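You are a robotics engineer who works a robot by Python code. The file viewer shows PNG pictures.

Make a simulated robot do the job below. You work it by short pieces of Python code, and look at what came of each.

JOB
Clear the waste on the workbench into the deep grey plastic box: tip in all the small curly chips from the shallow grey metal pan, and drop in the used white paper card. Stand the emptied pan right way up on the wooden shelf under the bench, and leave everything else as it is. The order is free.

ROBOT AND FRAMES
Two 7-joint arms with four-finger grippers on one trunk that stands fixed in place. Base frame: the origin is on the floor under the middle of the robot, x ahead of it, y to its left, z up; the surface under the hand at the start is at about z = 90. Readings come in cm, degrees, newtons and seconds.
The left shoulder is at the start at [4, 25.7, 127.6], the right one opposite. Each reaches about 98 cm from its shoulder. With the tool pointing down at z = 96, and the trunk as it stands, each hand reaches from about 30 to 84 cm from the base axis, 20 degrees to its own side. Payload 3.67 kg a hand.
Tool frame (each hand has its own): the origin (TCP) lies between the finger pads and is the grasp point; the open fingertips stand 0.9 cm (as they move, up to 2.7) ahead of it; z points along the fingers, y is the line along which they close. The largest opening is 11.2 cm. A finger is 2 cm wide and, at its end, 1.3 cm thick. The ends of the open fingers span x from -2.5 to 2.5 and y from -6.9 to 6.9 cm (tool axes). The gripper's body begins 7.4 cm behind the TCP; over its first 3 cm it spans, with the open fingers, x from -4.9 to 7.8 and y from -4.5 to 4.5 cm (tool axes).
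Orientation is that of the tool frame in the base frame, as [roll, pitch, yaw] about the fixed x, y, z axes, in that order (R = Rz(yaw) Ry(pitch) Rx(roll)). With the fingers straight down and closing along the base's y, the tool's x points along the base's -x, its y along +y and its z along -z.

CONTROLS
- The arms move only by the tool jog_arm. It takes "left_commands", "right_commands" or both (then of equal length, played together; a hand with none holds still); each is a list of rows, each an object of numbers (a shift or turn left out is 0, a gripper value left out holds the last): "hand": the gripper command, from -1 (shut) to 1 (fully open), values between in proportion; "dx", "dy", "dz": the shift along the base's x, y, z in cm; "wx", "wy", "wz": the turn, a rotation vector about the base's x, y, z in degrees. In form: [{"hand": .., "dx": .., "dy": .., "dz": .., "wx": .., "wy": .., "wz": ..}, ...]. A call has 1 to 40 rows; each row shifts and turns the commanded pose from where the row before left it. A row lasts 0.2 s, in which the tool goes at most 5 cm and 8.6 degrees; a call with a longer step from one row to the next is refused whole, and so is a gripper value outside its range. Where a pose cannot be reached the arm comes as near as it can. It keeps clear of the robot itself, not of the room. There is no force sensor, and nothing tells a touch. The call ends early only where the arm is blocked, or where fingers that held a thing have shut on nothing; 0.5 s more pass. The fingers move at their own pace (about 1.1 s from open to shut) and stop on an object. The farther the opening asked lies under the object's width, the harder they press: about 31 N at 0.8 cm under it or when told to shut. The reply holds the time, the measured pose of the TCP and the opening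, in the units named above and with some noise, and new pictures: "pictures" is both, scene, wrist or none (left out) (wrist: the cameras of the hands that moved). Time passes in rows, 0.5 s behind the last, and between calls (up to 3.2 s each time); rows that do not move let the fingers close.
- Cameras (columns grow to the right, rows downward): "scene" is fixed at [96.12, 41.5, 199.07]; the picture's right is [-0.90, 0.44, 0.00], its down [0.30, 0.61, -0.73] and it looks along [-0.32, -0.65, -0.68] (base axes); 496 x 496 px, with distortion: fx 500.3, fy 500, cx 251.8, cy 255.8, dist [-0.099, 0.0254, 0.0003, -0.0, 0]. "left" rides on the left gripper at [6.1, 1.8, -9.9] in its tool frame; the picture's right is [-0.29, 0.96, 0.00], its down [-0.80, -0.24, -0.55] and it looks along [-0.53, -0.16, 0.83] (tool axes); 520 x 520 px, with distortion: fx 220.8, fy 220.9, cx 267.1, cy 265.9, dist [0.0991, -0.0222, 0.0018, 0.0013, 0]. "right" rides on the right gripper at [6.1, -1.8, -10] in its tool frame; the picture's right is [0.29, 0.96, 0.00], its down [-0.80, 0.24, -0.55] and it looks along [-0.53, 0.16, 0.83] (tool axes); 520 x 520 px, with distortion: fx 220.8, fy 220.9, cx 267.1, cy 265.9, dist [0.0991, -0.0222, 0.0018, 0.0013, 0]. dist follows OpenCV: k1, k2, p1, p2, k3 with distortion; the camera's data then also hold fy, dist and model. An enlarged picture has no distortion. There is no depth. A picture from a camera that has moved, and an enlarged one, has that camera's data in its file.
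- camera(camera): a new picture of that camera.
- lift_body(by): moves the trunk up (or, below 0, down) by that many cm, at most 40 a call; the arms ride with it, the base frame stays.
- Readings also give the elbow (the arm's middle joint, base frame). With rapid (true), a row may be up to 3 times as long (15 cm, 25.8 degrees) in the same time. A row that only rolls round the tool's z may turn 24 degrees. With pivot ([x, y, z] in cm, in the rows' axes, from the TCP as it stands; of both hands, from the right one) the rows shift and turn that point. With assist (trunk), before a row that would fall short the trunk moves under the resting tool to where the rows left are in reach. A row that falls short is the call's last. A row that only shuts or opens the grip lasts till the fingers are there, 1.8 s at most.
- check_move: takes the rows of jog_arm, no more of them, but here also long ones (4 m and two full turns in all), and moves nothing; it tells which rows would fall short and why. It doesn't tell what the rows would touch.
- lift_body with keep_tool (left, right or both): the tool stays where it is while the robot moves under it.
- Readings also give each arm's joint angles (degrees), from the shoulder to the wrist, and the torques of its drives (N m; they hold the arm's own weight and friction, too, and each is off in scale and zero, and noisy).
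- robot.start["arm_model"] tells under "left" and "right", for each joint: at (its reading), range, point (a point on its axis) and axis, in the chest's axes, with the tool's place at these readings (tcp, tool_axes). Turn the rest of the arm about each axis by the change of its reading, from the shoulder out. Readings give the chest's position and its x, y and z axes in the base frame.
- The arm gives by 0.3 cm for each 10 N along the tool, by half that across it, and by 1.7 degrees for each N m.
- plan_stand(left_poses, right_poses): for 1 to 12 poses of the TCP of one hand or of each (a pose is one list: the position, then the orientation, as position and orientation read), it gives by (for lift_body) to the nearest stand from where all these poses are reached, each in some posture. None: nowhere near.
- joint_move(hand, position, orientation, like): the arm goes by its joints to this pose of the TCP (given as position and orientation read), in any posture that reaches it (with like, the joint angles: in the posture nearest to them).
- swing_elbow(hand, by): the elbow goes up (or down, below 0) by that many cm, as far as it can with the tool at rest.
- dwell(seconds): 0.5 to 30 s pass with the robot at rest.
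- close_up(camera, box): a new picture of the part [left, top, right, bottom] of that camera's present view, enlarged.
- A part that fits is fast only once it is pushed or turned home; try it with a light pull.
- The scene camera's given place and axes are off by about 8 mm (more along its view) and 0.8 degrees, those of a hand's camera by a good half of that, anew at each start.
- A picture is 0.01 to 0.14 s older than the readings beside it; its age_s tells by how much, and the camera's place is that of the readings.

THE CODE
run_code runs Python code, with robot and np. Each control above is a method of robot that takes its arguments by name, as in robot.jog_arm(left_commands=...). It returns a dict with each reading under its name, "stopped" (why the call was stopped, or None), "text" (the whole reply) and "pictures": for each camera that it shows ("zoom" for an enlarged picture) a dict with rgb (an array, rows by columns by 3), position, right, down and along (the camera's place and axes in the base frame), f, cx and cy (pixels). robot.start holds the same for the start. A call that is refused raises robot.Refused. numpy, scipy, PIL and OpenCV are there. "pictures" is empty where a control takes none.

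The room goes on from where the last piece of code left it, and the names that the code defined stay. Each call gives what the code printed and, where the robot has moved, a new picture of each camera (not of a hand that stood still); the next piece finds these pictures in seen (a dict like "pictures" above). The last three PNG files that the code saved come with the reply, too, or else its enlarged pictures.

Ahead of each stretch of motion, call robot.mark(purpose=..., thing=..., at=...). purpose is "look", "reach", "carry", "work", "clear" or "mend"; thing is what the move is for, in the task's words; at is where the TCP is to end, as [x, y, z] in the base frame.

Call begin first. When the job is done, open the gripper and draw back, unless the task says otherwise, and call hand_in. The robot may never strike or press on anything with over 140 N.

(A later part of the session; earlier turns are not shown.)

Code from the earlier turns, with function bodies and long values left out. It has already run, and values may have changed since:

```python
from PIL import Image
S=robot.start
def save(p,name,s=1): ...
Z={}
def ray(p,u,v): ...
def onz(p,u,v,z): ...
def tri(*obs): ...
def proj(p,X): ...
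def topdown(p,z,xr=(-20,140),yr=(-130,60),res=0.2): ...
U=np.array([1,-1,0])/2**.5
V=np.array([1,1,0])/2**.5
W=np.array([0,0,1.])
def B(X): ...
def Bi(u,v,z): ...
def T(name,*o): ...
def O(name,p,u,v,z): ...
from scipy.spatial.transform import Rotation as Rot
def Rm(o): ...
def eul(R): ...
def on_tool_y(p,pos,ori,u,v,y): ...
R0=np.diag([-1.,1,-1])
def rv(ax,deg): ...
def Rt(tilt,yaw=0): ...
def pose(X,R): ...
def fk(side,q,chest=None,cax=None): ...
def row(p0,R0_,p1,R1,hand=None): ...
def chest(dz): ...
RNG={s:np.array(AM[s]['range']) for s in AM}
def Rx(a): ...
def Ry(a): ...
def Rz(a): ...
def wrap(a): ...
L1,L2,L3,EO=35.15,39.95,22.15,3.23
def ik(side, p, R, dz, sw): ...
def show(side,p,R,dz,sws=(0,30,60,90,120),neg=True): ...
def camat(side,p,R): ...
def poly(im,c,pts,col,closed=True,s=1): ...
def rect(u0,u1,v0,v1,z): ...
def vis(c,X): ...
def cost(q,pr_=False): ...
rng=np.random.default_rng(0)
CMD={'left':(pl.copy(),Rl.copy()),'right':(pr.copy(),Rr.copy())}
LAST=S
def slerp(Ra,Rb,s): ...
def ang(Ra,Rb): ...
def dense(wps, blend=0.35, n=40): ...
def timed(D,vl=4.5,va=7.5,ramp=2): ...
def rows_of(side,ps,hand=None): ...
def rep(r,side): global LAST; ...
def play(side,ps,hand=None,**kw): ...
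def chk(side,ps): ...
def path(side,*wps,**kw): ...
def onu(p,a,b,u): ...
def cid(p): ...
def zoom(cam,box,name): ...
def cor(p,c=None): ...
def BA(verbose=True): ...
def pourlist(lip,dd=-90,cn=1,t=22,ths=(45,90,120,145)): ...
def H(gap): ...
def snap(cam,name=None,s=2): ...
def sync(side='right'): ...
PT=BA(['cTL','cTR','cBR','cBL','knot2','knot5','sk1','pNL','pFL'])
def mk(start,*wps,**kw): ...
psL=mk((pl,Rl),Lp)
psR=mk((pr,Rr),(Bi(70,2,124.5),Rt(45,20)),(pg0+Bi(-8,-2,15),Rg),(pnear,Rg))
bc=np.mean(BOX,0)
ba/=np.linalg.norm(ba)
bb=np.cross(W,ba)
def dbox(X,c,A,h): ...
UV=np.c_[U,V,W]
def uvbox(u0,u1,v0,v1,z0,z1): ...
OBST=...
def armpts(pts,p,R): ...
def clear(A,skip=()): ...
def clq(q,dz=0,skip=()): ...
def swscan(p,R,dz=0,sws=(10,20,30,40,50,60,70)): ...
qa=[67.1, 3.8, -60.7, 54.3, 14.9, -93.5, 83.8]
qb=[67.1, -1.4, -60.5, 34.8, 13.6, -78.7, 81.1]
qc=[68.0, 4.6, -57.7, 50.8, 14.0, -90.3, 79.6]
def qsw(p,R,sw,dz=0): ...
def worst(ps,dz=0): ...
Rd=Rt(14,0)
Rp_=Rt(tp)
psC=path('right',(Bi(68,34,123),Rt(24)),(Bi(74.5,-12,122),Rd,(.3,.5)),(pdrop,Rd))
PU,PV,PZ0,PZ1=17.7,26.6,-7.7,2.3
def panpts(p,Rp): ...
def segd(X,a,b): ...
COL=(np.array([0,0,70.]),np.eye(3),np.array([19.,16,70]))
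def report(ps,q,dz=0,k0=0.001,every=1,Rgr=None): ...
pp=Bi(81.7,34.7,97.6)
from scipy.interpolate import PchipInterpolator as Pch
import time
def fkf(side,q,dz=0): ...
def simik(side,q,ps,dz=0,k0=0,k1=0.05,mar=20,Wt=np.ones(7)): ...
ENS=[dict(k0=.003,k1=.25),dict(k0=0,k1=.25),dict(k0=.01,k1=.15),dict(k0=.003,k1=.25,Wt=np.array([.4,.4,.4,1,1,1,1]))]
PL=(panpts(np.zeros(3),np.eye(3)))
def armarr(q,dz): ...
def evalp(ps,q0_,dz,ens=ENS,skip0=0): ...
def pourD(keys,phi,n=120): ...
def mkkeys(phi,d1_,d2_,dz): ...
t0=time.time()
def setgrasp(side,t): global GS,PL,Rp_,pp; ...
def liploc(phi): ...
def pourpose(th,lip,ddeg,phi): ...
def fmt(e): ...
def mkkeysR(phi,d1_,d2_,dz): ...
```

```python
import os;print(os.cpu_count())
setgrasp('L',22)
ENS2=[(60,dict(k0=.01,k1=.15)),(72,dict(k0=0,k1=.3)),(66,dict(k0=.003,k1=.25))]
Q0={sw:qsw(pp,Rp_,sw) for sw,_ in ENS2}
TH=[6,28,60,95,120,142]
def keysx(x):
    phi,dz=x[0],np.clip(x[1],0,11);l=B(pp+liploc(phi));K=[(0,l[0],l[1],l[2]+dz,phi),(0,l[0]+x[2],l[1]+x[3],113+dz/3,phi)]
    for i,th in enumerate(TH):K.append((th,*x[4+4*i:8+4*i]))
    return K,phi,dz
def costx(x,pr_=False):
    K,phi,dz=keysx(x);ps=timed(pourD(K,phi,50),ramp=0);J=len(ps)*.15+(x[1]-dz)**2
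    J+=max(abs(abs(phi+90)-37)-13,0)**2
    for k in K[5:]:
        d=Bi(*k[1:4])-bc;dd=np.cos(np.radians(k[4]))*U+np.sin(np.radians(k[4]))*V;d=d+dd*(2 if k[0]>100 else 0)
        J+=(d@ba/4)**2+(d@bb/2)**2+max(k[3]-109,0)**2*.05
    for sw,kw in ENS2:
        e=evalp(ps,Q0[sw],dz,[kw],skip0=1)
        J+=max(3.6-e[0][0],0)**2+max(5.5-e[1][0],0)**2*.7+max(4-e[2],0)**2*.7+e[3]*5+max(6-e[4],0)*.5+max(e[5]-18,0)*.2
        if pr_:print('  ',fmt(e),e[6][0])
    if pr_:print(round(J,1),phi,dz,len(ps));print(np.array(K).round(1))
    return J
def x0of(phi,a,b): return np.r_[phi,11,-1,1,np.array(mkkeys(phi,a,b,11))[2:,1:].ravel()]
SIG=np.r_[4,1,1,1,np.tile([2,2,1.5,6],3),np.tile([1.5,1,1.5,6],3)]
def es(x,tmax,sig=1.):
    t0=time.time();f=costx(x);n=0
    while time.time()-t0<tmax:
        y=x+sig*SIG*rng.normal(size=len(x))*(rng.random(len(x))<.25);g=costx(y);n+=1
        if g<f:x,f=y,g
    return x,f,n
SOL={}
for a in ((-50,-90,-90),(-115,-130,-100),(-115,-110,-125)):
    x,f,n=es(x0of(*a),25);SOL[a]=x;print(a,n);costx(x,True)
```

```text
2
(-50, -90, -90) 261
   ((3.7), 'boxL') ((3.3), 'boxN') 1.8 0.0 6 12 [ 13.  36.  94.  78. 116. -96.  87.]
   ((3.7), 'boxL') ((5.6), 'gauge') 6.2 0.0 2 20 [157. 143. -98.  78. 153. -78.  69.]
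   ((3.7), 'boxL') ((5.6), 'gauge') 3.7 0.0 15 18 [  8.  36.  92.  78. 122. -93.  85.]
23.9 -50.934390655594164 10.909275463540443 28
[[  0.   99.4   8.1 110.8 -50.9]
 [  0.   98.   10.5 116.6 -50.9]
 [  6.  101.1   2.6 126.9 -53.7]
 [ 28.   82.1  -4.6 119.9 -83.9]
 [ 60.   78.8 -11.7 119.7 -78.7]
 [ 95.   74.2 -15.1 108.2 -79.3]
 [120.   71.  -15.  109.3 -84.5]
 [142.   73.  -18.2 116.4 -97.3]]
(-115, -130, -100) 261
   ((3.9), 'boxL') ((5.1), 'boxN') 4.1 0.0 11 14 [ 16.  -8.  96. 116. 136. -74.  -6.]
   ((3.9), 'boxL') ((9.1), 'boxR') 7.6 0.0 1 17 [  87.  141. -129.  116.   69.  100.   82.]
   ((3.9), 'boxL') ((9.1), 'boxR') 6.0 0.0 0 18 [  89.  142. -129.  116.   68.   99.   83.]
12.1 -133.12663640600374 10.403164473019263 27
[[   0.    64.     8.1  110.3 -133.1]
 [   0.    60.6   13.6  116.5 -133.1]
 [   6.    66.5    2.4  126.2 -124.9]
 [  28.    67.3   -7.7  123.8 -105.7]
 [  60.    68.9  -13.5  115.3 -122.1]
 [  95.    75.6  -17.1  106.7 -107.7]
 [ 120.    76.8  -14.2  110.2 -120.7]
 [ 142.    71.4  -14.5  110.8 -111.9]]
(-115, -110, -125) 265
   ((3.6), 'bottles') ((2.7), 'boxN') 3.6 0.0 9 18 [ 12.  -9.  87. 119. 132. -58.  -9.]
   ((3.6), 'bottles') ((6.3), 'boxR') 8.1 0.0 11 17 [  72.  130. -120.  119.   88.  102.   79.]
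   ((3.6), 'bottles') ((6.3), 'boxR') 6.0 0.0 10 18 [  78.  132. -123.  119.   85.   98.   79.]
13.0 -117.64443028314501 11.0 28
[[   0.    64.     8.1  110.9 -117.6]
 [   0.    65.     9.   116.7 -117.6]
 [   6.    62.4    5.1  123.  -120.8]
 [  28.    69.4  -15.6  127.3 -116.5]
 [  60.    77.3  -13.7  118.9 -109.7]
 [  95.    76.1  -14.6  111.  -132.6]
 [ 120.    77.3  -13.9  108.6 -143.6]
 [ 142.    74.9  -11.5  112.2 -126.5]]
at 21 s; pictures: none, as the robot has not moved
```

```python
def keysN(phi,d1_,d2_,dz,zl=109,ze=112,c=(75,-15.5)):
    l=B(pp+liploc(phi));c=np.array(c);dv=np.array([np.cos(np.radians(d2_)),np.sin(np.radians(d2_))])
    return [(0,l[0],l[1],l[2]+dz,phi),(0,l[0],l[1]+.5,118,phi),(7,*(l[:2]*.85+c*.15),124.5,phi*.9+d1_*.1),(30,*(l[:2]*.3+c*.7),123.5,phi*.4+d1_*.6),(62,*c,117,d1_),(95,*(c+dv),zl,(d1_+d2_)/2),(120,*(c-dv),zl,d2_),(142,*(c-dv*2.5),ze,d2_)]
sync();ppre=pp+Bi(-1,0,8)
psB=path('right',(Bi(75,-12,122),Rd,(.5,.3)),(Bi(78,24,120),Rt(18)),(ppre,Rp_))
print(chk('right',psB+[(pp,Rp_)]))
for kw in ENS:
    Q=simik('right',LAST['right_joint angles'],psB+[(pp,Rp_)],**kw);print(Q[-1].round(0),min(clq(q) for q in Q[2:]))
qq=simik('right',LAST['right_joint angles'],psB+[(pp,Rp_)],**ENS[0])[-1]
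pre=psB[2::3]+[(pp,Rp_)]
for phi,a,b in ((-122,-122,-122),(-122,-115,-115),(-122,-110,-105),(-122,-130,-130),(-122,-135,-120),(-122,-110,-130),(-122,-120,-140),(-130,-120,-112),(-115,-125,-115),(-52,-80,-95)):
    ps=timed(pourD(keysN(phi,a,b,11),phi));e=evalp(ps,qq,11,skip0=1);print(phi,a,b,len(ps),fmt(e),e[6][0],e[6][2][:3])
    print('     ',len(pre),chk('right',pre+[(p-11*W,R) for p,R in ps])[:190])
```

```text
every row is in reach
[ 76.  21. -71.  38.  52. -78.  63.] (4.1, 'top', 7)
[ 79.  22. -80.  38.  60. -75.  65.] (4.1, 'top', 7)
[ 70.  18. -53.  38.  36. -81.  59.] (4.1, 'top', 7)
[ 76.  21. -71.  38.  52. -78.  63.] (4.1, 'top', 7)
-122 -122 -122 26 ((1.1), 'bottles') ((2.0), 'boxN') 7.5 30.2 0 55 [  99.  141. -127.  114.   71.   84.   86.] [22. -4. 93.]
      6 every row is in reach
-122 -115 -115 26 ((1.5), 'bottles') ((-1.2), 'garm') 6.1 18.6 -16 30 [ 186.  146. -105.   71.  151.  -63.  -19.] [24.  2. 94.]
      6 right hand would fall short: row 26, 27, 28, 29, 30, 31, 32 (row 26: joint 2, 5 at its end (1 is at the shoulder); short by 1.2 cm and 2.0 degrees; another posture of the arm reaches the las
-122 -110 -105 26 ((1.9), 'bottles') ((-3.3), 'garm') 7.4 12.4 -9 28 [ 179.  146. -107.   70.  159.  -68.  -15.] [24. 10. 92.]
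      6 right hand would fall short: row 27, 28, 29, 30, 31, 32 (row 27: joint 2, 5 at its end (1 is at the shoulder); short by 2.0 cm and 4.0 degrees; another posture of the arm reaches the last po
-122 -130 -130 27 ((1.2), 'bottles') ((3.5), 'boxN') -0.4 62.9 0 165 [  68.  128. -120.  120.   91.  108.   71.] [ 16. -11.  89.]
      6 every row is in reach
-122 -135 -120 27 ((1.2), 'bottles') ((8.4), 'boxR') 6.0 71.2 0 74 [ 102.  142. -127.  112.   69.   82.   89.] [38. 91. -5.]
      6 every row is in reach
-122 -110 -130 26 ((1.7), 'bottles') ((3.1), 'boxN') -4.7 26.6 -11 57 [ 177.  146. -104.   86.  158.  -43.  -28.] [ 19. -11.  92.]
      6 right hand would fall short: row 26, 27, 28, 29, 30, 31, 32 (row 26: joint 2 at its end (1 is at the shoulder); short by 2.9 cm and 6.0 degrees; another posture of the arm reaches the last p
-122 -120 -140 27 ((1.4), 'bottles') ((3.7), 'boxN') -2.7 27.9 0 35 [ 163.  144. -121.   85.   24.   46.  103.] [ 17. -21.  89.]
      6 right hand would fall short: row 26, 27, 28, 29, 30, 31, 32, 33 (row 26: joint 2 at its end (1 is at the shoulder); short by 0.9 cm and 2.0 degrees; another posture of the arm reaches the la
-130 -120 -112 26 ((1.8), 'bottles') ((8.3), 'boxR') 7.4 0.0 1 26 [ 100.  140. -128.  110.   66.   87.   89.] [ 104.  142. -128.]
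      6 every row is in reach
-115 -125 -115 27 ((0.4), 'bottles') ((0.5), 'boxN') 7.5 0.0 8 28 [ 105.  137. -126.  101.   66.   78.  107.] [21.  7. 91.]
      6 every row is in reach
-52 -80 -95 26 ((3.9), 'boxL') ((0.8), 'garm') 1.7 0.0 1 18 [ 159.  144. -108.   77.  156.  -77.   61.] [18. 31. 89.]
      6 every row is in reach
at 21 s; pictures: scene
```

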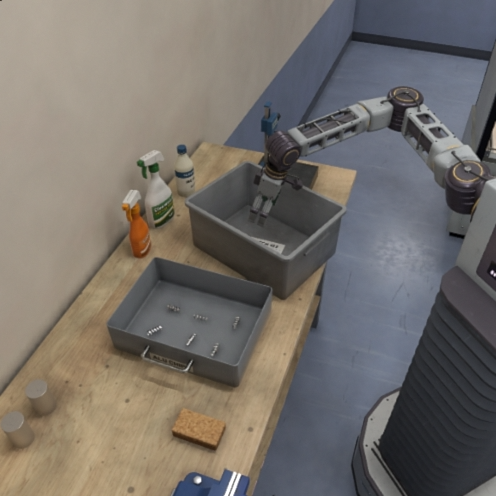

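```python
robot.mark(purpose='reach',thing='shallow grey metal pan',at=pp.tolist())
r=play('right',psB,[H(9.6)]*3+[H(2.0)]*(len(psB)-3))
R2=snap('right')
im=np.array(Image.fromarray(R2['rgb']).resize((1040,1040),Image.LANCZOS))
poly(im,cor(R2),[PT['pNL'],PT['pFL']],(255,0,0),s=2);save(im,'r2.png')
zoom('scene',[120,290,230,400],'s_p2');zoom('left',[40,130,160,250],'l_p2');
```

```text
t 25.9 stopped None | tcp [ 81.64 -32.67 105.65] uvz [ 80.83  34.63 105.65] ori [-179.9, 22.0, 134.8] gap 1.96
 err [ 0.13 -0.07  0.05] 0.3 q [79.9, 25.3, -68.4, 48.7, 51.5, -87.0, 65.2] elb [ 52.8   -0.78 122.98] chest [0.74, 0.11, 127.58] 
 tq [29.18, 1.3, 8.32, 3.86, -0.4, 0.29, 0.06]
at 26 s; pictures: scene, right, r2.png, s_p2.png, l_p2.png
```

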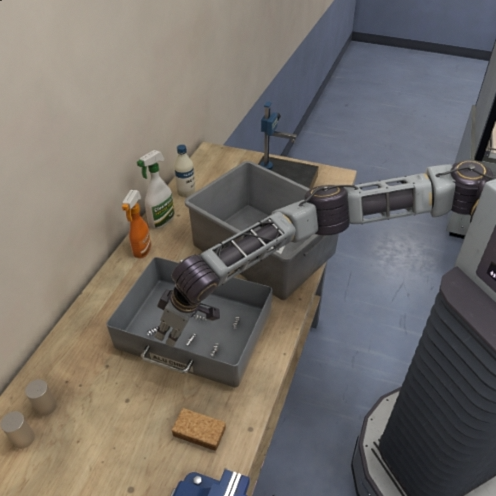

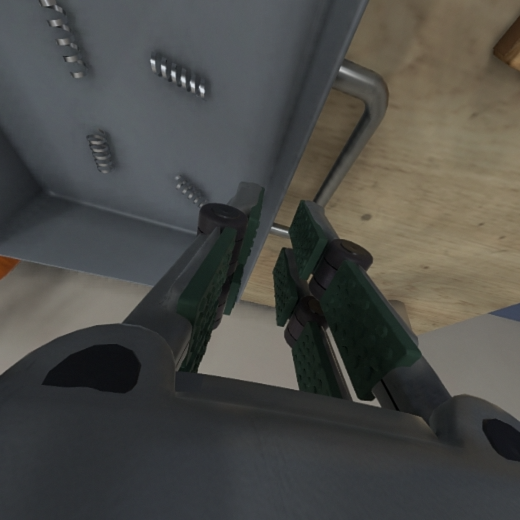

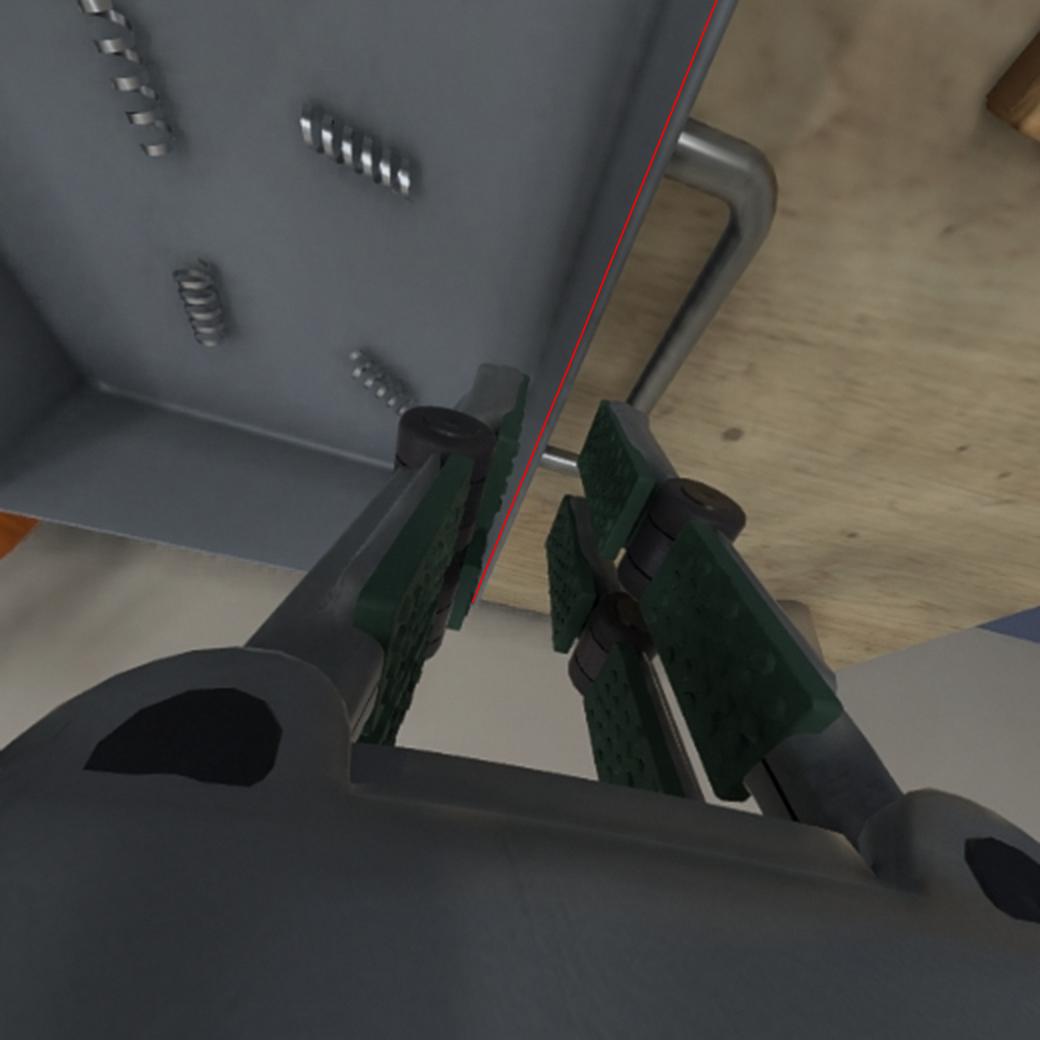

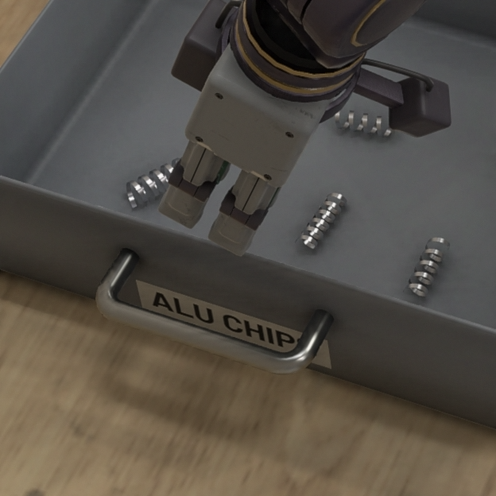

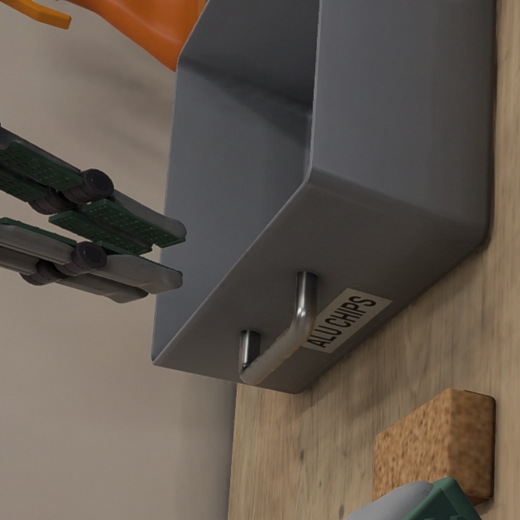

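```python
c2=cor(R2)
for a in [(738,2),(688,120),(545,447),(480,598)]: O('rim outer',c2,a[0]/2-.25,a[1]/2-.25,99.9)
for a in [(724,2),(600,297)]: O('rim inner?',c2,a[0]/2-.25,a[1]/2-.25,99.9)
for a in [(730,215),(631,395),(770,225),(648,410),(700,155),(560,461)]: O('bar',c2,a[0]/2-.25,a[1]/2-.25,96.6)
for a,y in [((528,376),-.98),((603,401),.98),((578,460),.98),((566,496),.98),((546,545),.98),((555,650),.98),((460,628),-.98)]: print('tip',on_tool_y(c2,LAST['right_position'],LAST['right_orientation'],a[0]/2,a[1]/2,y))
lp2,sp2=cor(Z['l_p2']),cor(Z['s_p2'])
Rn=Rm(LAST['right_orientation']);pn=np.array(LAST['right_position'])
print(Rn.T@(tri((c2,264,188),(lp2,186,240))[0]-pn),Rn.T@(tri((c2,301.5,200.5),(lp2,181,271))[0]-pn))
for a in [(0,177),(495,316)]: O('rim',sp2,*a,99.9)
```

```text
rim outer [ 76.57 -26.78  99.9 ] uvz [73.08 35.21 99.9 ]
rim outer [ 77.62 -27.82  99.9 ] uvz [74.56 35.21 99.9 ]
rim outer [ 84.14 -34.54  99.9 ] uvz [83.91 35.07 99.9 ]
rim outer [ 93.99 -44.56  99.9 ] uvz [97.97 34.95 99.9 ]
rim inner? [ 76.46 -26.98  99.9 ] uvz [73.14 34.99 99.9 ]
rim inner? [ 79.95 -30.6   99.9 ] uvz [78.17 34.89 99.9 ]
bar [ 81.06 -27.26  96.6 ] uvz [76.6  38.05 96.6 ]
bar [ 85.66 -31.7   96.6 ] uvz [82.98 38.15 96.6 ]
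bar [ 81.84 -26.34  96.6 ] uvz [76.5  39.24 96.6 ]
bar [ 86.67 -31.31  96.6 ] uvz [83.43 39.14 96.6 ]
bar [ 79.34 -27.71  96.6 ] uvz [75.7  36.51 96.6 ]
bar [ 87.91 -36.1   96.6 ] uvz [87.69 36.63 96.6 ]
tip [ 2.07 -0.98  4.54]
tip [2.56 0.98 2.46]
tip [0.71 0.98 2.64]
tip [-0.39  0.98  2.38]
tip [-2.34  0.98  2.45]
tip [-1.96  0.98 -2.24]
tip [-6.   -0.98  1.62]
[ 2.57 -1.13  2.69] [2.54 0.99 2.58]
rim [ 92.28 -42.88  99.9 ] uvz [95.57 34.93 99.9 ]
rim [ 70.99 -22.39  99.9 ] uvz [66.03 34.36 99.9 ]
at 26 s; pictures: none, as the robot has not moved
```

```python
pp=Bi(81.7,34.92,97.7);Rpg=Rt(22,-0.5);sync()
r=play('right',path('right',(pp,Rpg),vl=2.5))
zoom('scene',[120,290,230,400],'s_p3');zoom('left',[40,130,160,250],'l_p3');
```

```text
t 27.7 stopped None | tcp [ 82.62 -32.98  97.57] uvz [81.74 35.1  97.57] ori [-179.9, 22.0, 134.9] gap 1.96
 err [ 0.04  0.18 -0.13] 0.4 q [75.8, 22.0, -70.8, 41.1, 51.2, -78.6, 64.5] elb [ 51.68   0.59 120.3 ] chest [0.74, 0.11, 127.54] 
 tq [29.73, 1.79, 6.74, 3.6, -0.49, 0.28, 0.1]
at 28 s; pictures: scene, right, s_p3.png, l_p3.png
```

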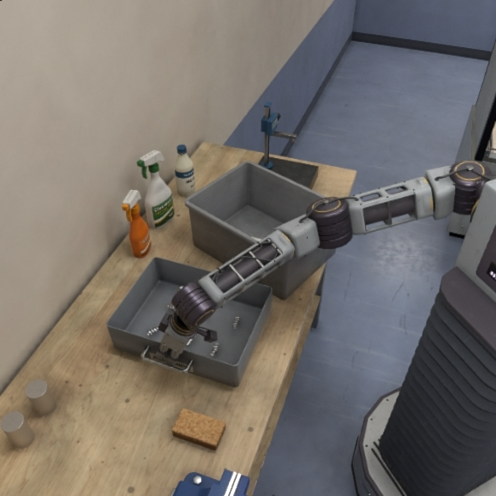

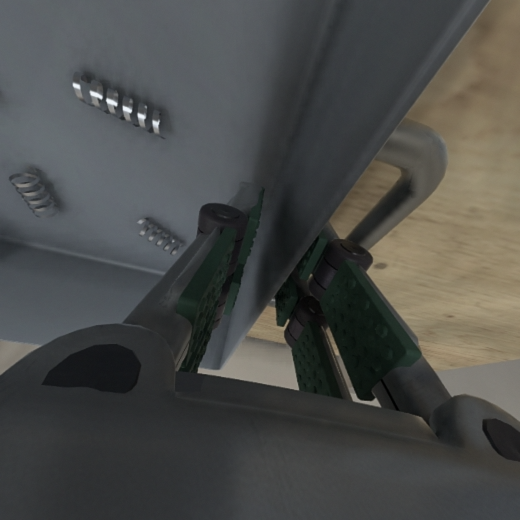

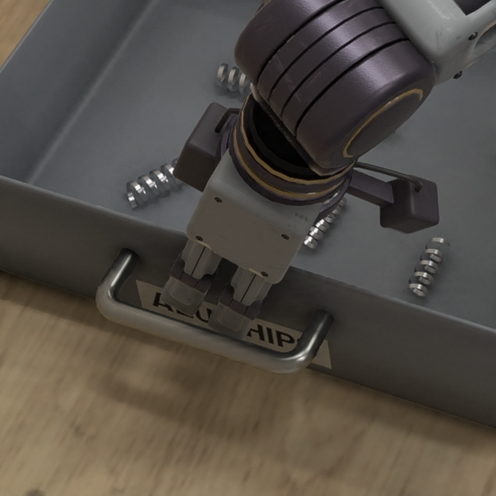

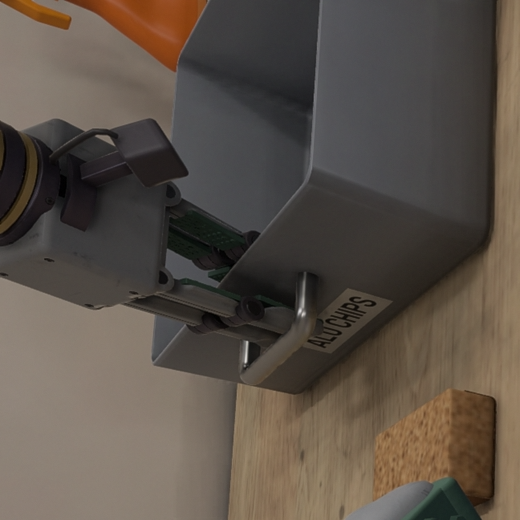

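```python
r=robot.jog_arm(right_commands=[{'hand':-1}]);rep(r,'right')
G0=(np.array(r['right_position']),Rm(r['right_orientation']));R3=snap('right')
robot.mark(purpose='carry',thing='shallow grey metal pan',at=Bi(86,12,136).tolist())
r=robot.lift_body(by=4);rep(r,'right')
zoom('left',[50,60,220,230],'l_p4');R4=snap('right');save(np.hstack([R3['rgb'],R4['rgb']]),'cmp.png',1.5)
```

```text
t 28.8 stopped None | tcp [ 82.63 -32.99  97.61] uvz [81.76 35.1  97.61] ori [180.0, 22.0, 134.8] gap 0.32
 err [ 0.06  0.18 -0.09] 0.3 q [75.8, 22.3, -70.7, 41.5, 51.2, -78.7, 64.7] elb [ 51.52   0.4  120.17] chest [0.8, 0.19, 127.41] 
 tq [28.68, 2.3, 6.68, 2.99, -0.61, -0.5, 0.13]
t 29.9 stopped None | tcp [ 82.47 -32.93 101.45] uvz [ 81.6   35.03 101.45] ori [-179.8, 22.1, 134.8] gap 0.61
 err [-0.1   0.11  3.75] 0.3 q [76.0, 22.3, -71.5, 41.4, 51.7, -78.6, 64.7] elb [ 51.74   0.69 124.29] chest [0.8, 0.16, 131.52] 
 tq [30.88, 1.71, 7.38, 3.33, -0.5, 0.28, 0.14]
at 30 s; pictures: scene, right, left, l_p4.png, cmp.png
```

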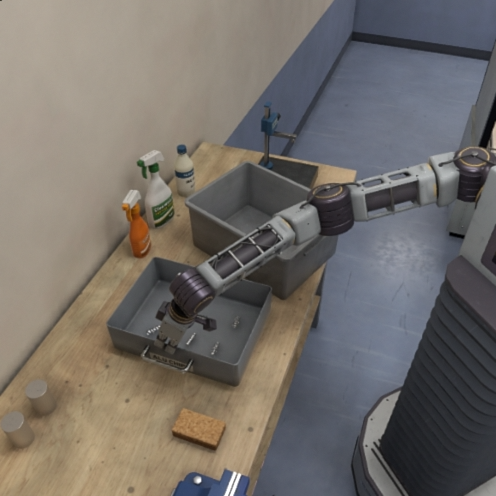

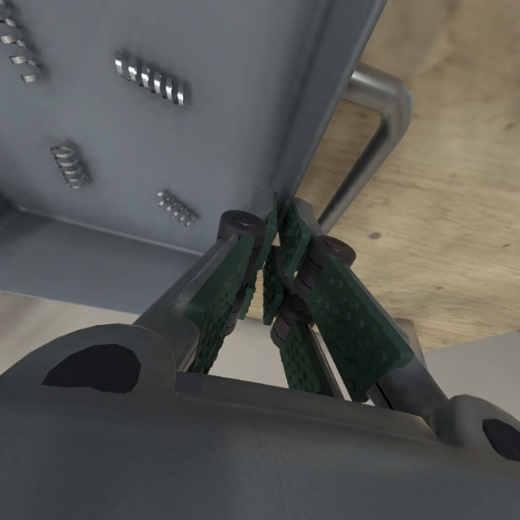

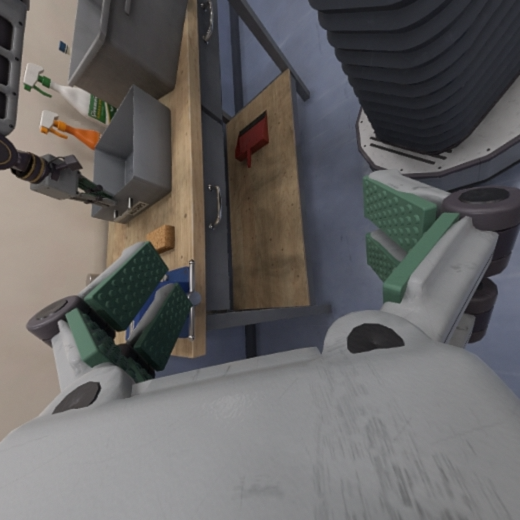

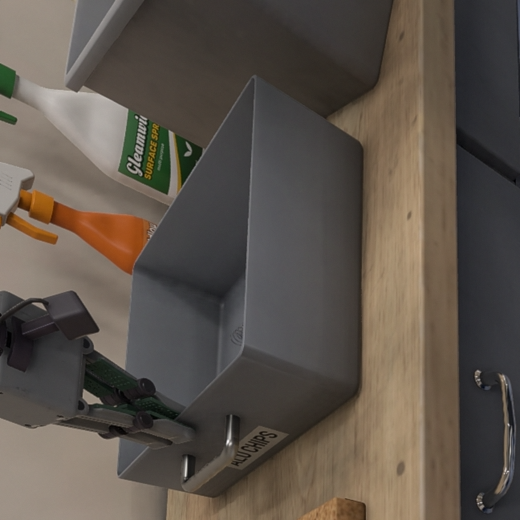

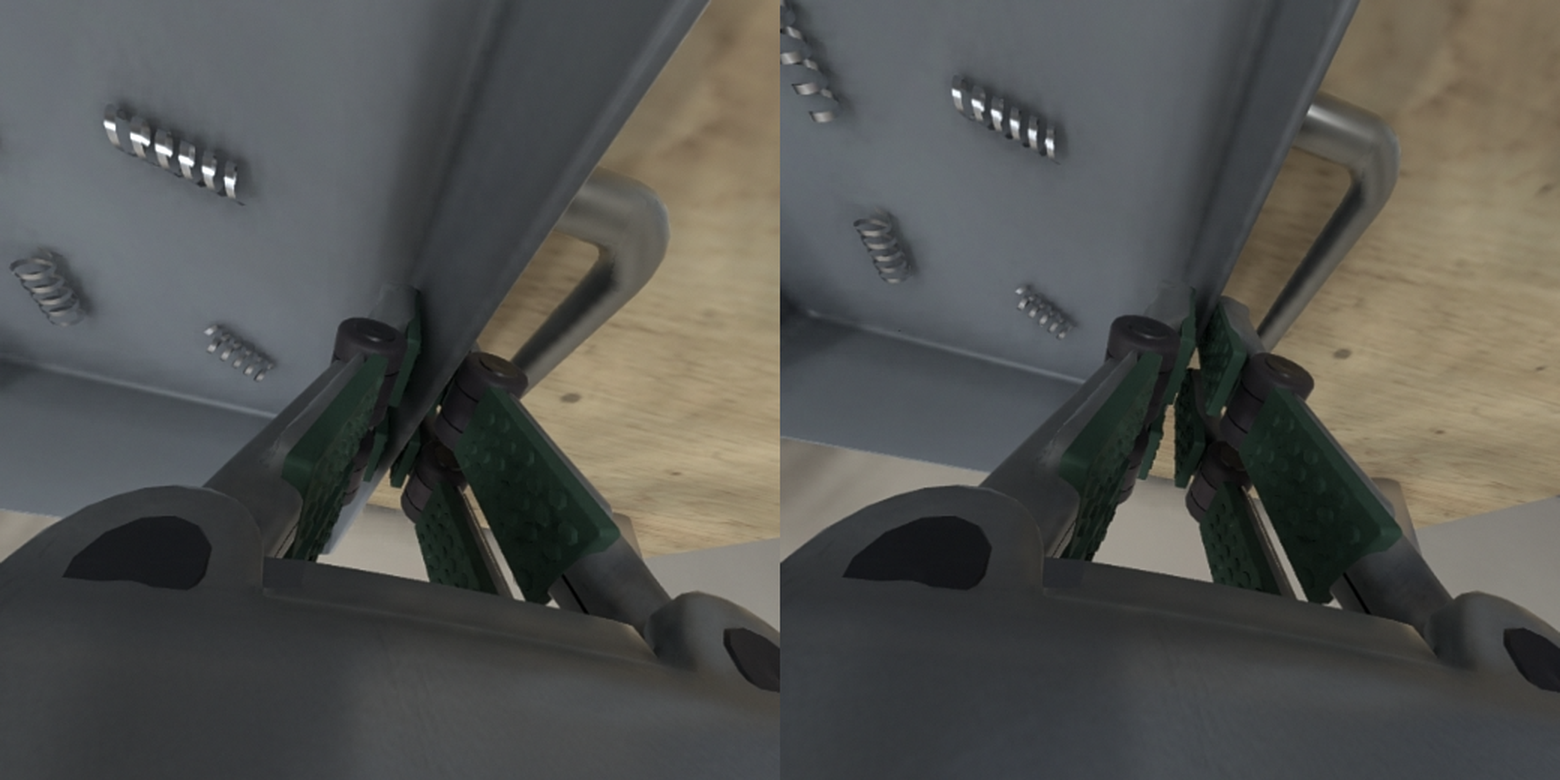

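```python
print(r['text'])
zoom('right',[220,170,380,330],'r_f');zoom('left',[80,175,140,235],'l_f');zoom('scene',[120,290,230,400],'s_p4');
```

```text
t: 29.9
left_position: [56.77, 38.13, 110.93]
left_orientation: [-140.5, -41.6, -153.7]
left_finger_gap: 11.23
left_joint angles: [77.1, 67.5, -82.5, 74.2, -39.3, 91.4, -133.9]
left_joint torques: [22.16, 3.47, 11.57, 2.22, 1.41, 0.54, 0.14]
left_elbow: [19.98, 56.88, 128.39]
right_position: [82.47, -32.93, 101.45]
right_orientation: [-179.8, 22.1, 134.8]
right_finger_gap: 0.61
right_joint angles: [76.0, 22.3, -71.5, 41.4, 51.7, -78.6, 64.7]
right_joint torques: [30.88, 1.71, 7.38, 3.33, -0.5, 0.28, 0.14]
right_elbow: [37.07, -36.1, 124.29]
trunk travel left (down, up): [-43.7, 7.7]
chest position: [0.8, 0.16, 131.52]
chest axes: [[1.0, 0.0, -0.0059], [0.0, 1.0, -0.0012], [0.0059, 0.0012, 1.0]]
at 30 s; pictures: r_f.png, l_f.png, s_p4.png
```

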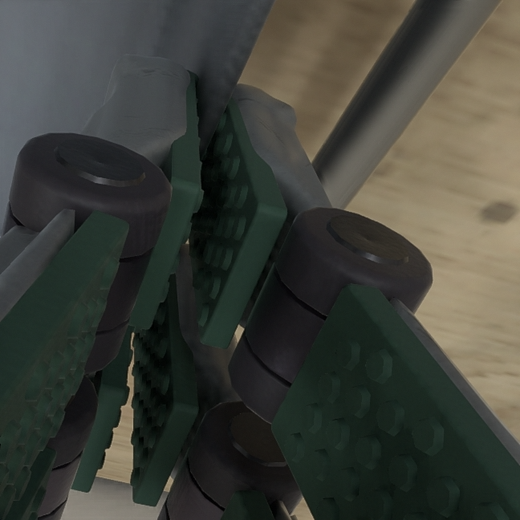

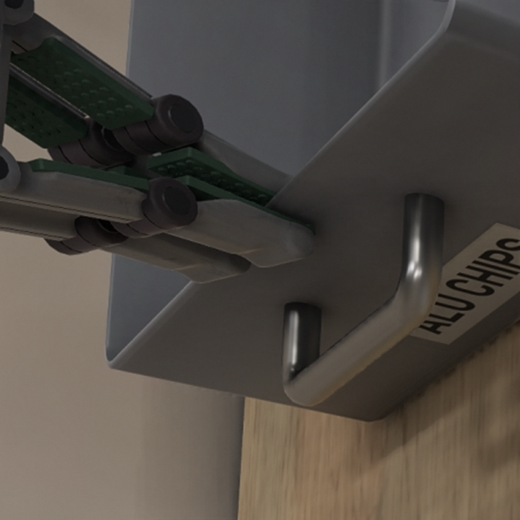

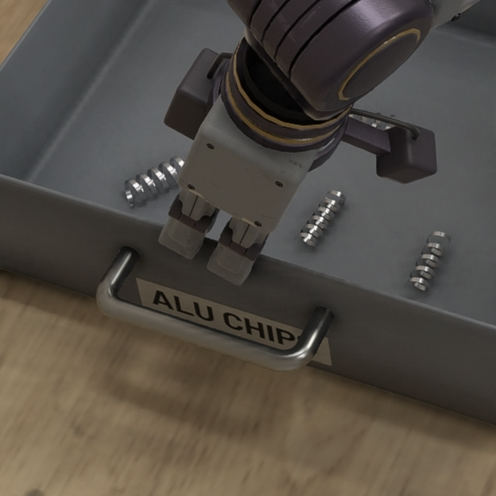

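```python
robot.mark(purpose='mend',thing='shallow grey metal pan',at=pp.tolist())
r=robot.dwell(seconds=0.5);rep(r,'right')
r=robot.jog_arm(right_commands=[{'hand':-1}]);rep(r,'right');print(r['text'][:300])
zoom('right',[220,170,380,330],'r_f2');
```

```text
t 30.8 stopped None | tcp [ 82.45 -32.99 101.73] uvz [ 81.63  34.97 101.73] ori [-179.9, 22.1, 134.8] gap 0.32
 err [-0.07  0.05  4.03] 0.3 q [76.0, 22.5, -71.4, 41.8, 51.7, -78.7, 64.8] elb [ 51.65   0.43 124.54] chest [0.76, 0.17, 131.53] 
 tq [28.79, 1.92, 6.75, 2.32, -0.64, 0.03, 0.07]
t 31.1 stopped None | tcp [ 82.45 -32.99 101.73] uvz [ 81.63  34.97 101.73] ori [-179.9, 22.1, 134.8] gap 0.32
 err [-0.07  0.05  4.03] 0.3 q [76.0, 22.5, -71.4, 41.8, 51.7, -78.7, 64.8] elb [ 51.65   0.43 124.54] chest [0.76, 0.18, 131.53] 
 tq [28.68, 2.98, 6.39, 2.75, -0.66, -0.03, 0.1]
t: 31.1
left_position: [56.62, 38.11, 111.09]
left_orientation: [-140.3, -41.4, -153.7]
left_finger_gap: 11.23
left_joint angles: [77.3, 67.6, -82.5, 74.4, -39.3, 91.4, -133.9]
left_joint torques: [21.87, 3.49, 11.36, 2.03, 1.33, 0.4, 0.17]
left_elbow: [19.83, 56.88, 128.45]
right_position: [82.45,
at 31 s; pictures: scene, r_f2.png
```

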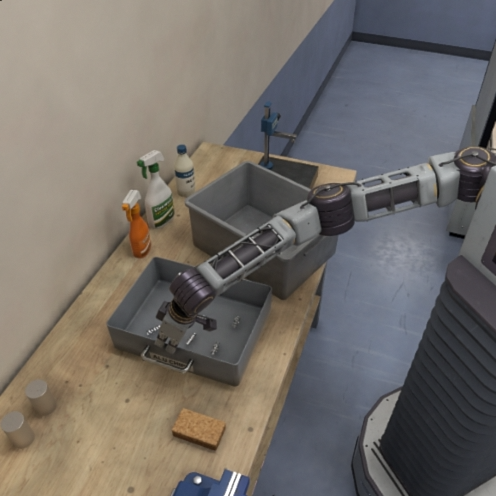

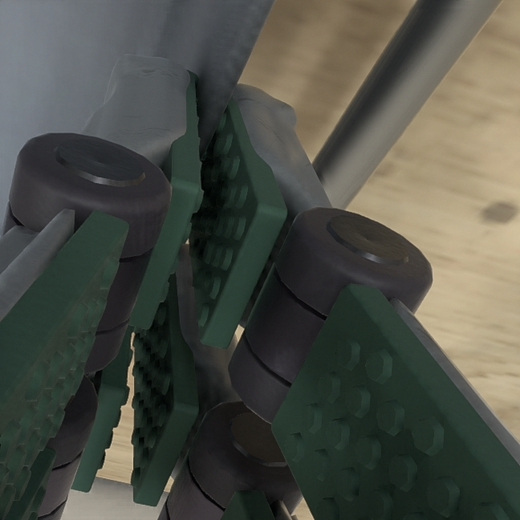

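```python
R5=snap('right');zoom('left',[50,60,220,230],'l_p5')
save(np.hstack([R4['rgb'],R5['rgb']]),'cmp.png',1.7)
save(np.hstack([Z['l_p4']['rgb'],Z['l_p5']['rgb']]),'cmp2.png',1.5)
save(np.hstack([p['rgb'][170:370,200:380] for p in (R3,R4,R5)]),'cmp3.png',3)
print(R4['age_s'],R4['position'],R5['position'])
```

```text
0.047 [ 74.63 -27.75 108.67] [ 74.61 -27.6  108.72]
at 31 s; pictures: cmp.png, cmp2.png, cmp3.png
```

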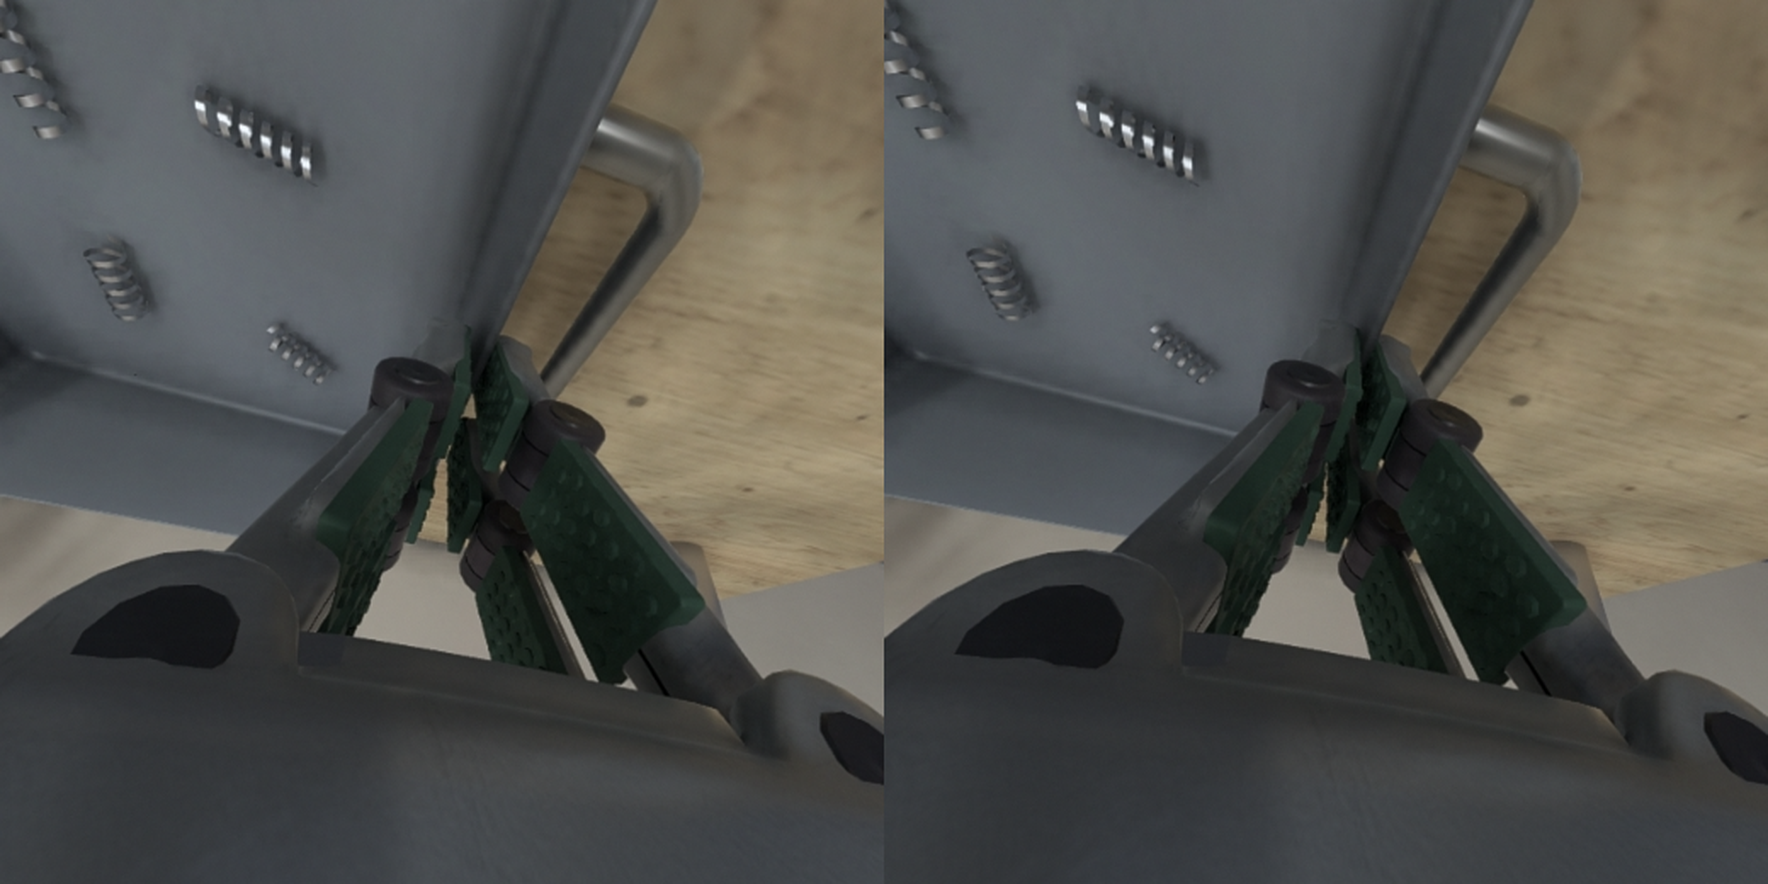

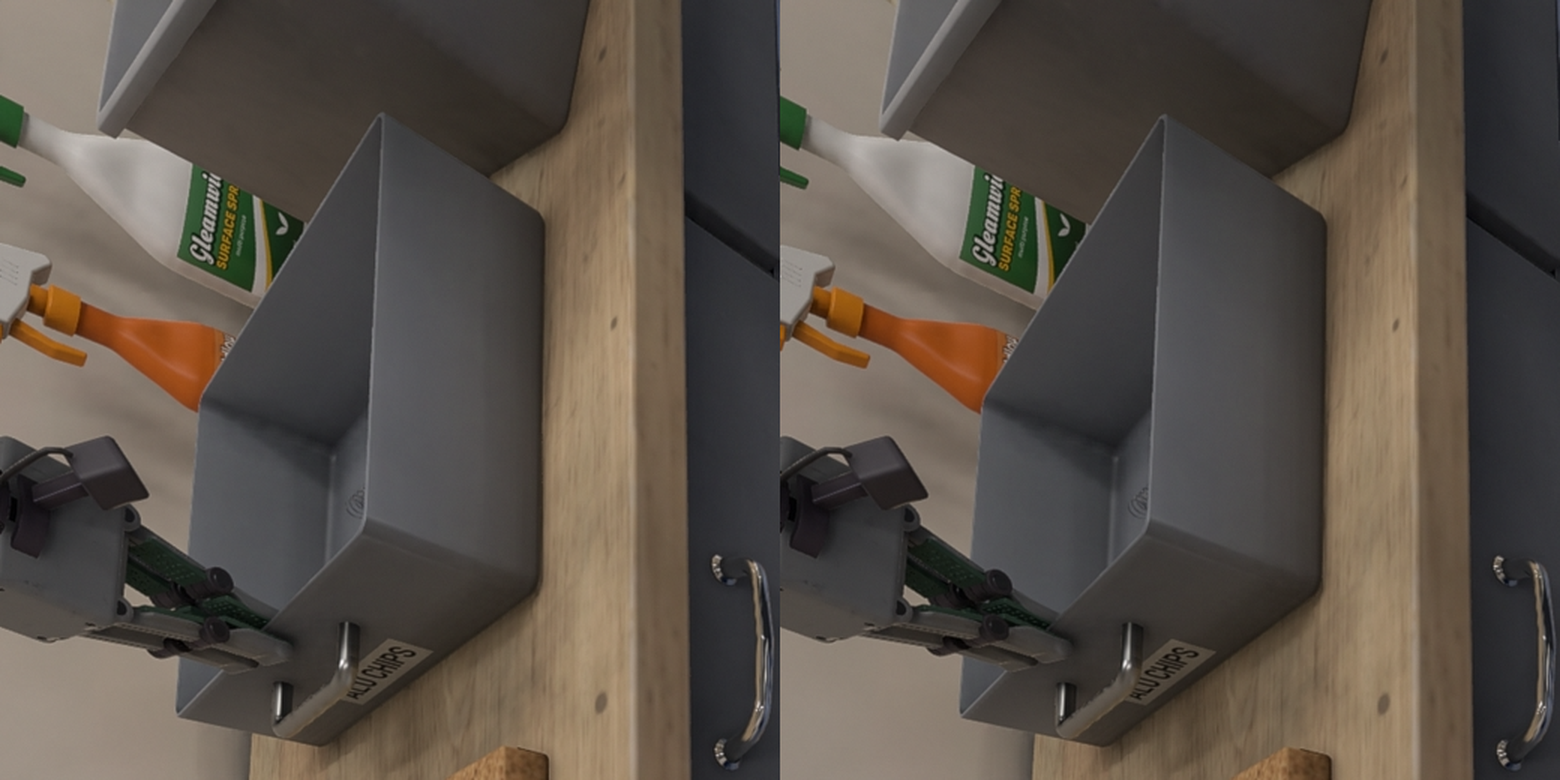

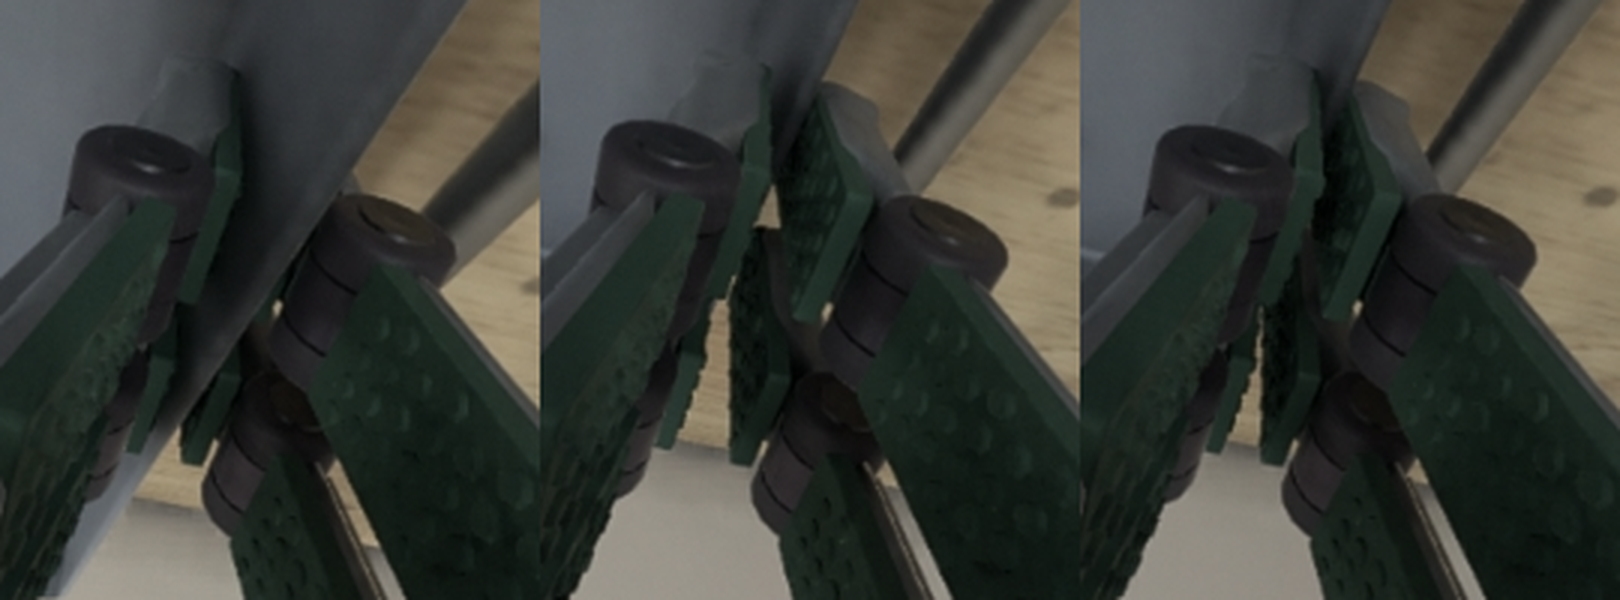

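```python
zoom('scene',[100,230,280,410],'s_pan2');zoom('scene',[125,320,208,403],'s_handle2')
a,b=Z['s_pan']['rgb'],Z['s_pan2']['rgb']
save(np.dstack([a[...,1],b[...,1],b[...,1]]),'d1.png',2)
# chips in the pan as seen before the lift (R3) and now (R5)
for nm,p,pts in (('R2',R2,[(178,74),(100,151),(190,191)]),('R3',R3,[(115,100.5),(31,191),(158,234)]),('R5',R5,[(149.5,78),(69,165),(176,207)])):
    print(nm,[B(onz(cor(p),*q,91.2))[:2] for q in pts])
```

```text
R2 [array([80.51, 25.68]), array([89.54, 17.54]), array([91.03, 26.24])]
R3 [array([80.51, 25.38]), array([89.52, 17.24]), array([90.84, 26.04])]
R5 [array([80.64, 25.58]), array([89.68, 17.56]), array([90.98, 26.34])]
at 31 s; pictures: s_pan2.png, s_handle2.png, d1.png
```

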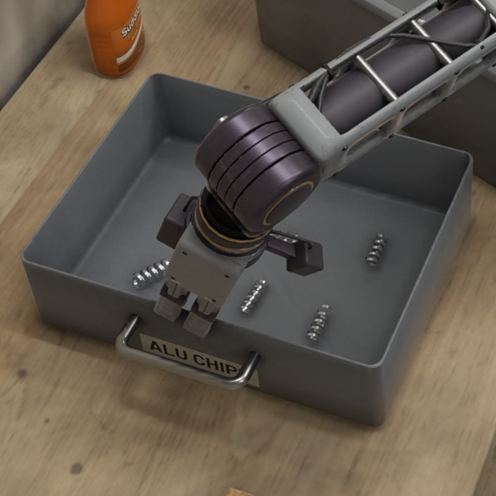

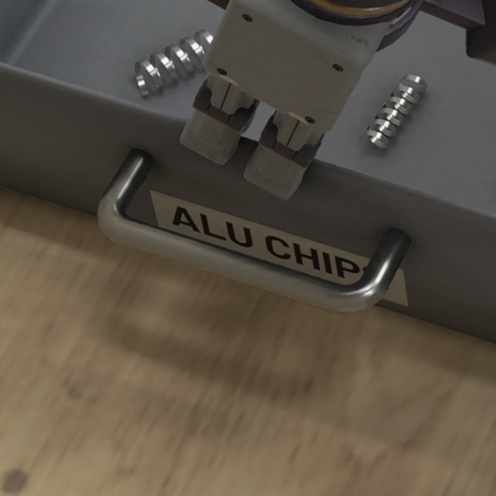

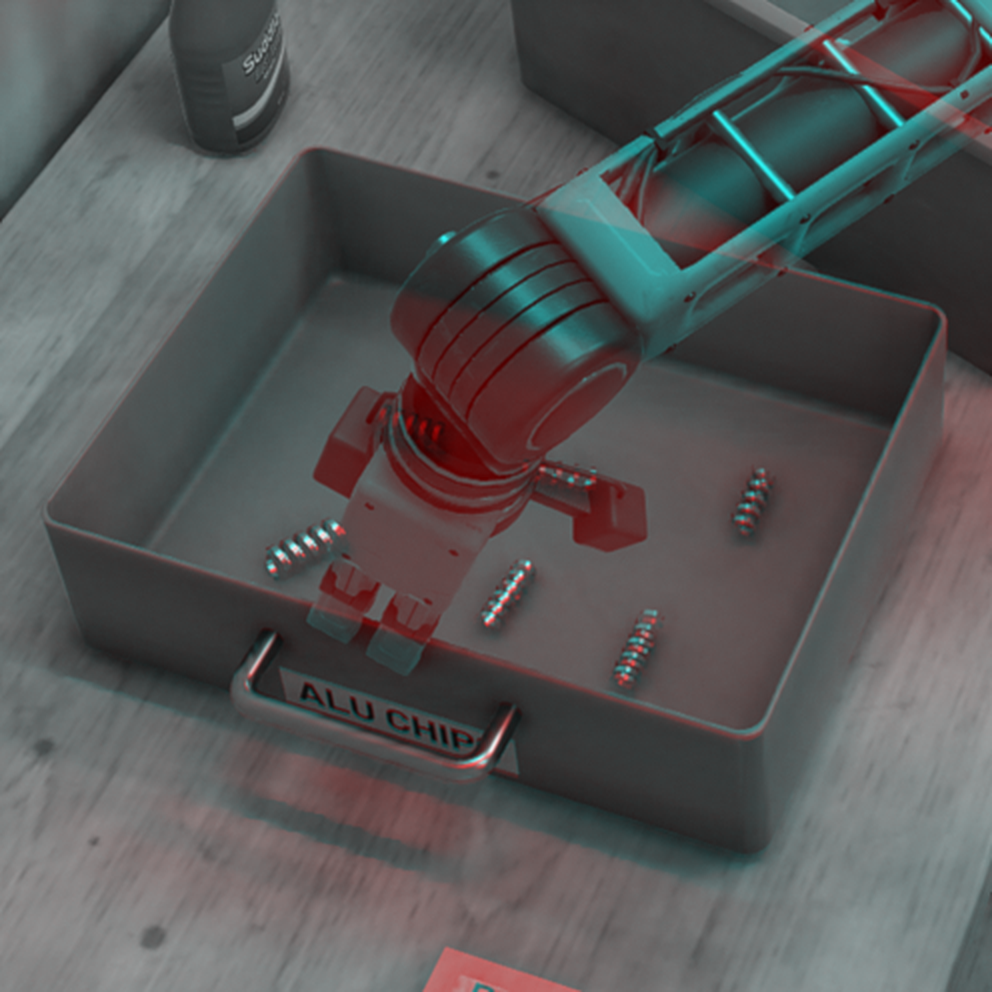

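```python
pp=Bi(81.7,36.95,97.6);sync()
robot.mark(purpose='mend',thing='shallow grey metal pan',at=pp.tolist())
p0_=CMD['right'][0]
ps=[CMD['right']]*2+path('right',(Bi(81.65,36.95,101.5),Rpg),(pp,Rpg),vl=1.5)
print(chk('right',ps))
r=robot.jog_arm(right_commands=[{'hand':H(7.0)}])
r=play('right',ps[2:],H(7.0))
zoom('scene',[120,290,230,400],'s_p3');zoom('left',[50,140,170,260],'l_p3');
```

```text
every row is in reach
t 33.9 stopped None | tcp [ 84.19 -31.73  97.44] uvz [81.97 37.09 97.44] ori [179.8, 21.7, 134.2] gap 6.98
 err [ 0.27  0.14 -0.16] 0.4 q [76.1, 11.3, -70.6, 21.9, 51.0, -71.2, 59.5] elb [ 47.89   6.07 124.15] chest [0.77, 0.18, 131.53] 
 tq [30.65, 1.13, 3.79, 3.6, -0.42, 0.27, 0.16]
at 34 s; pictures: scene, right, s_p3.png, l_p3.png
```

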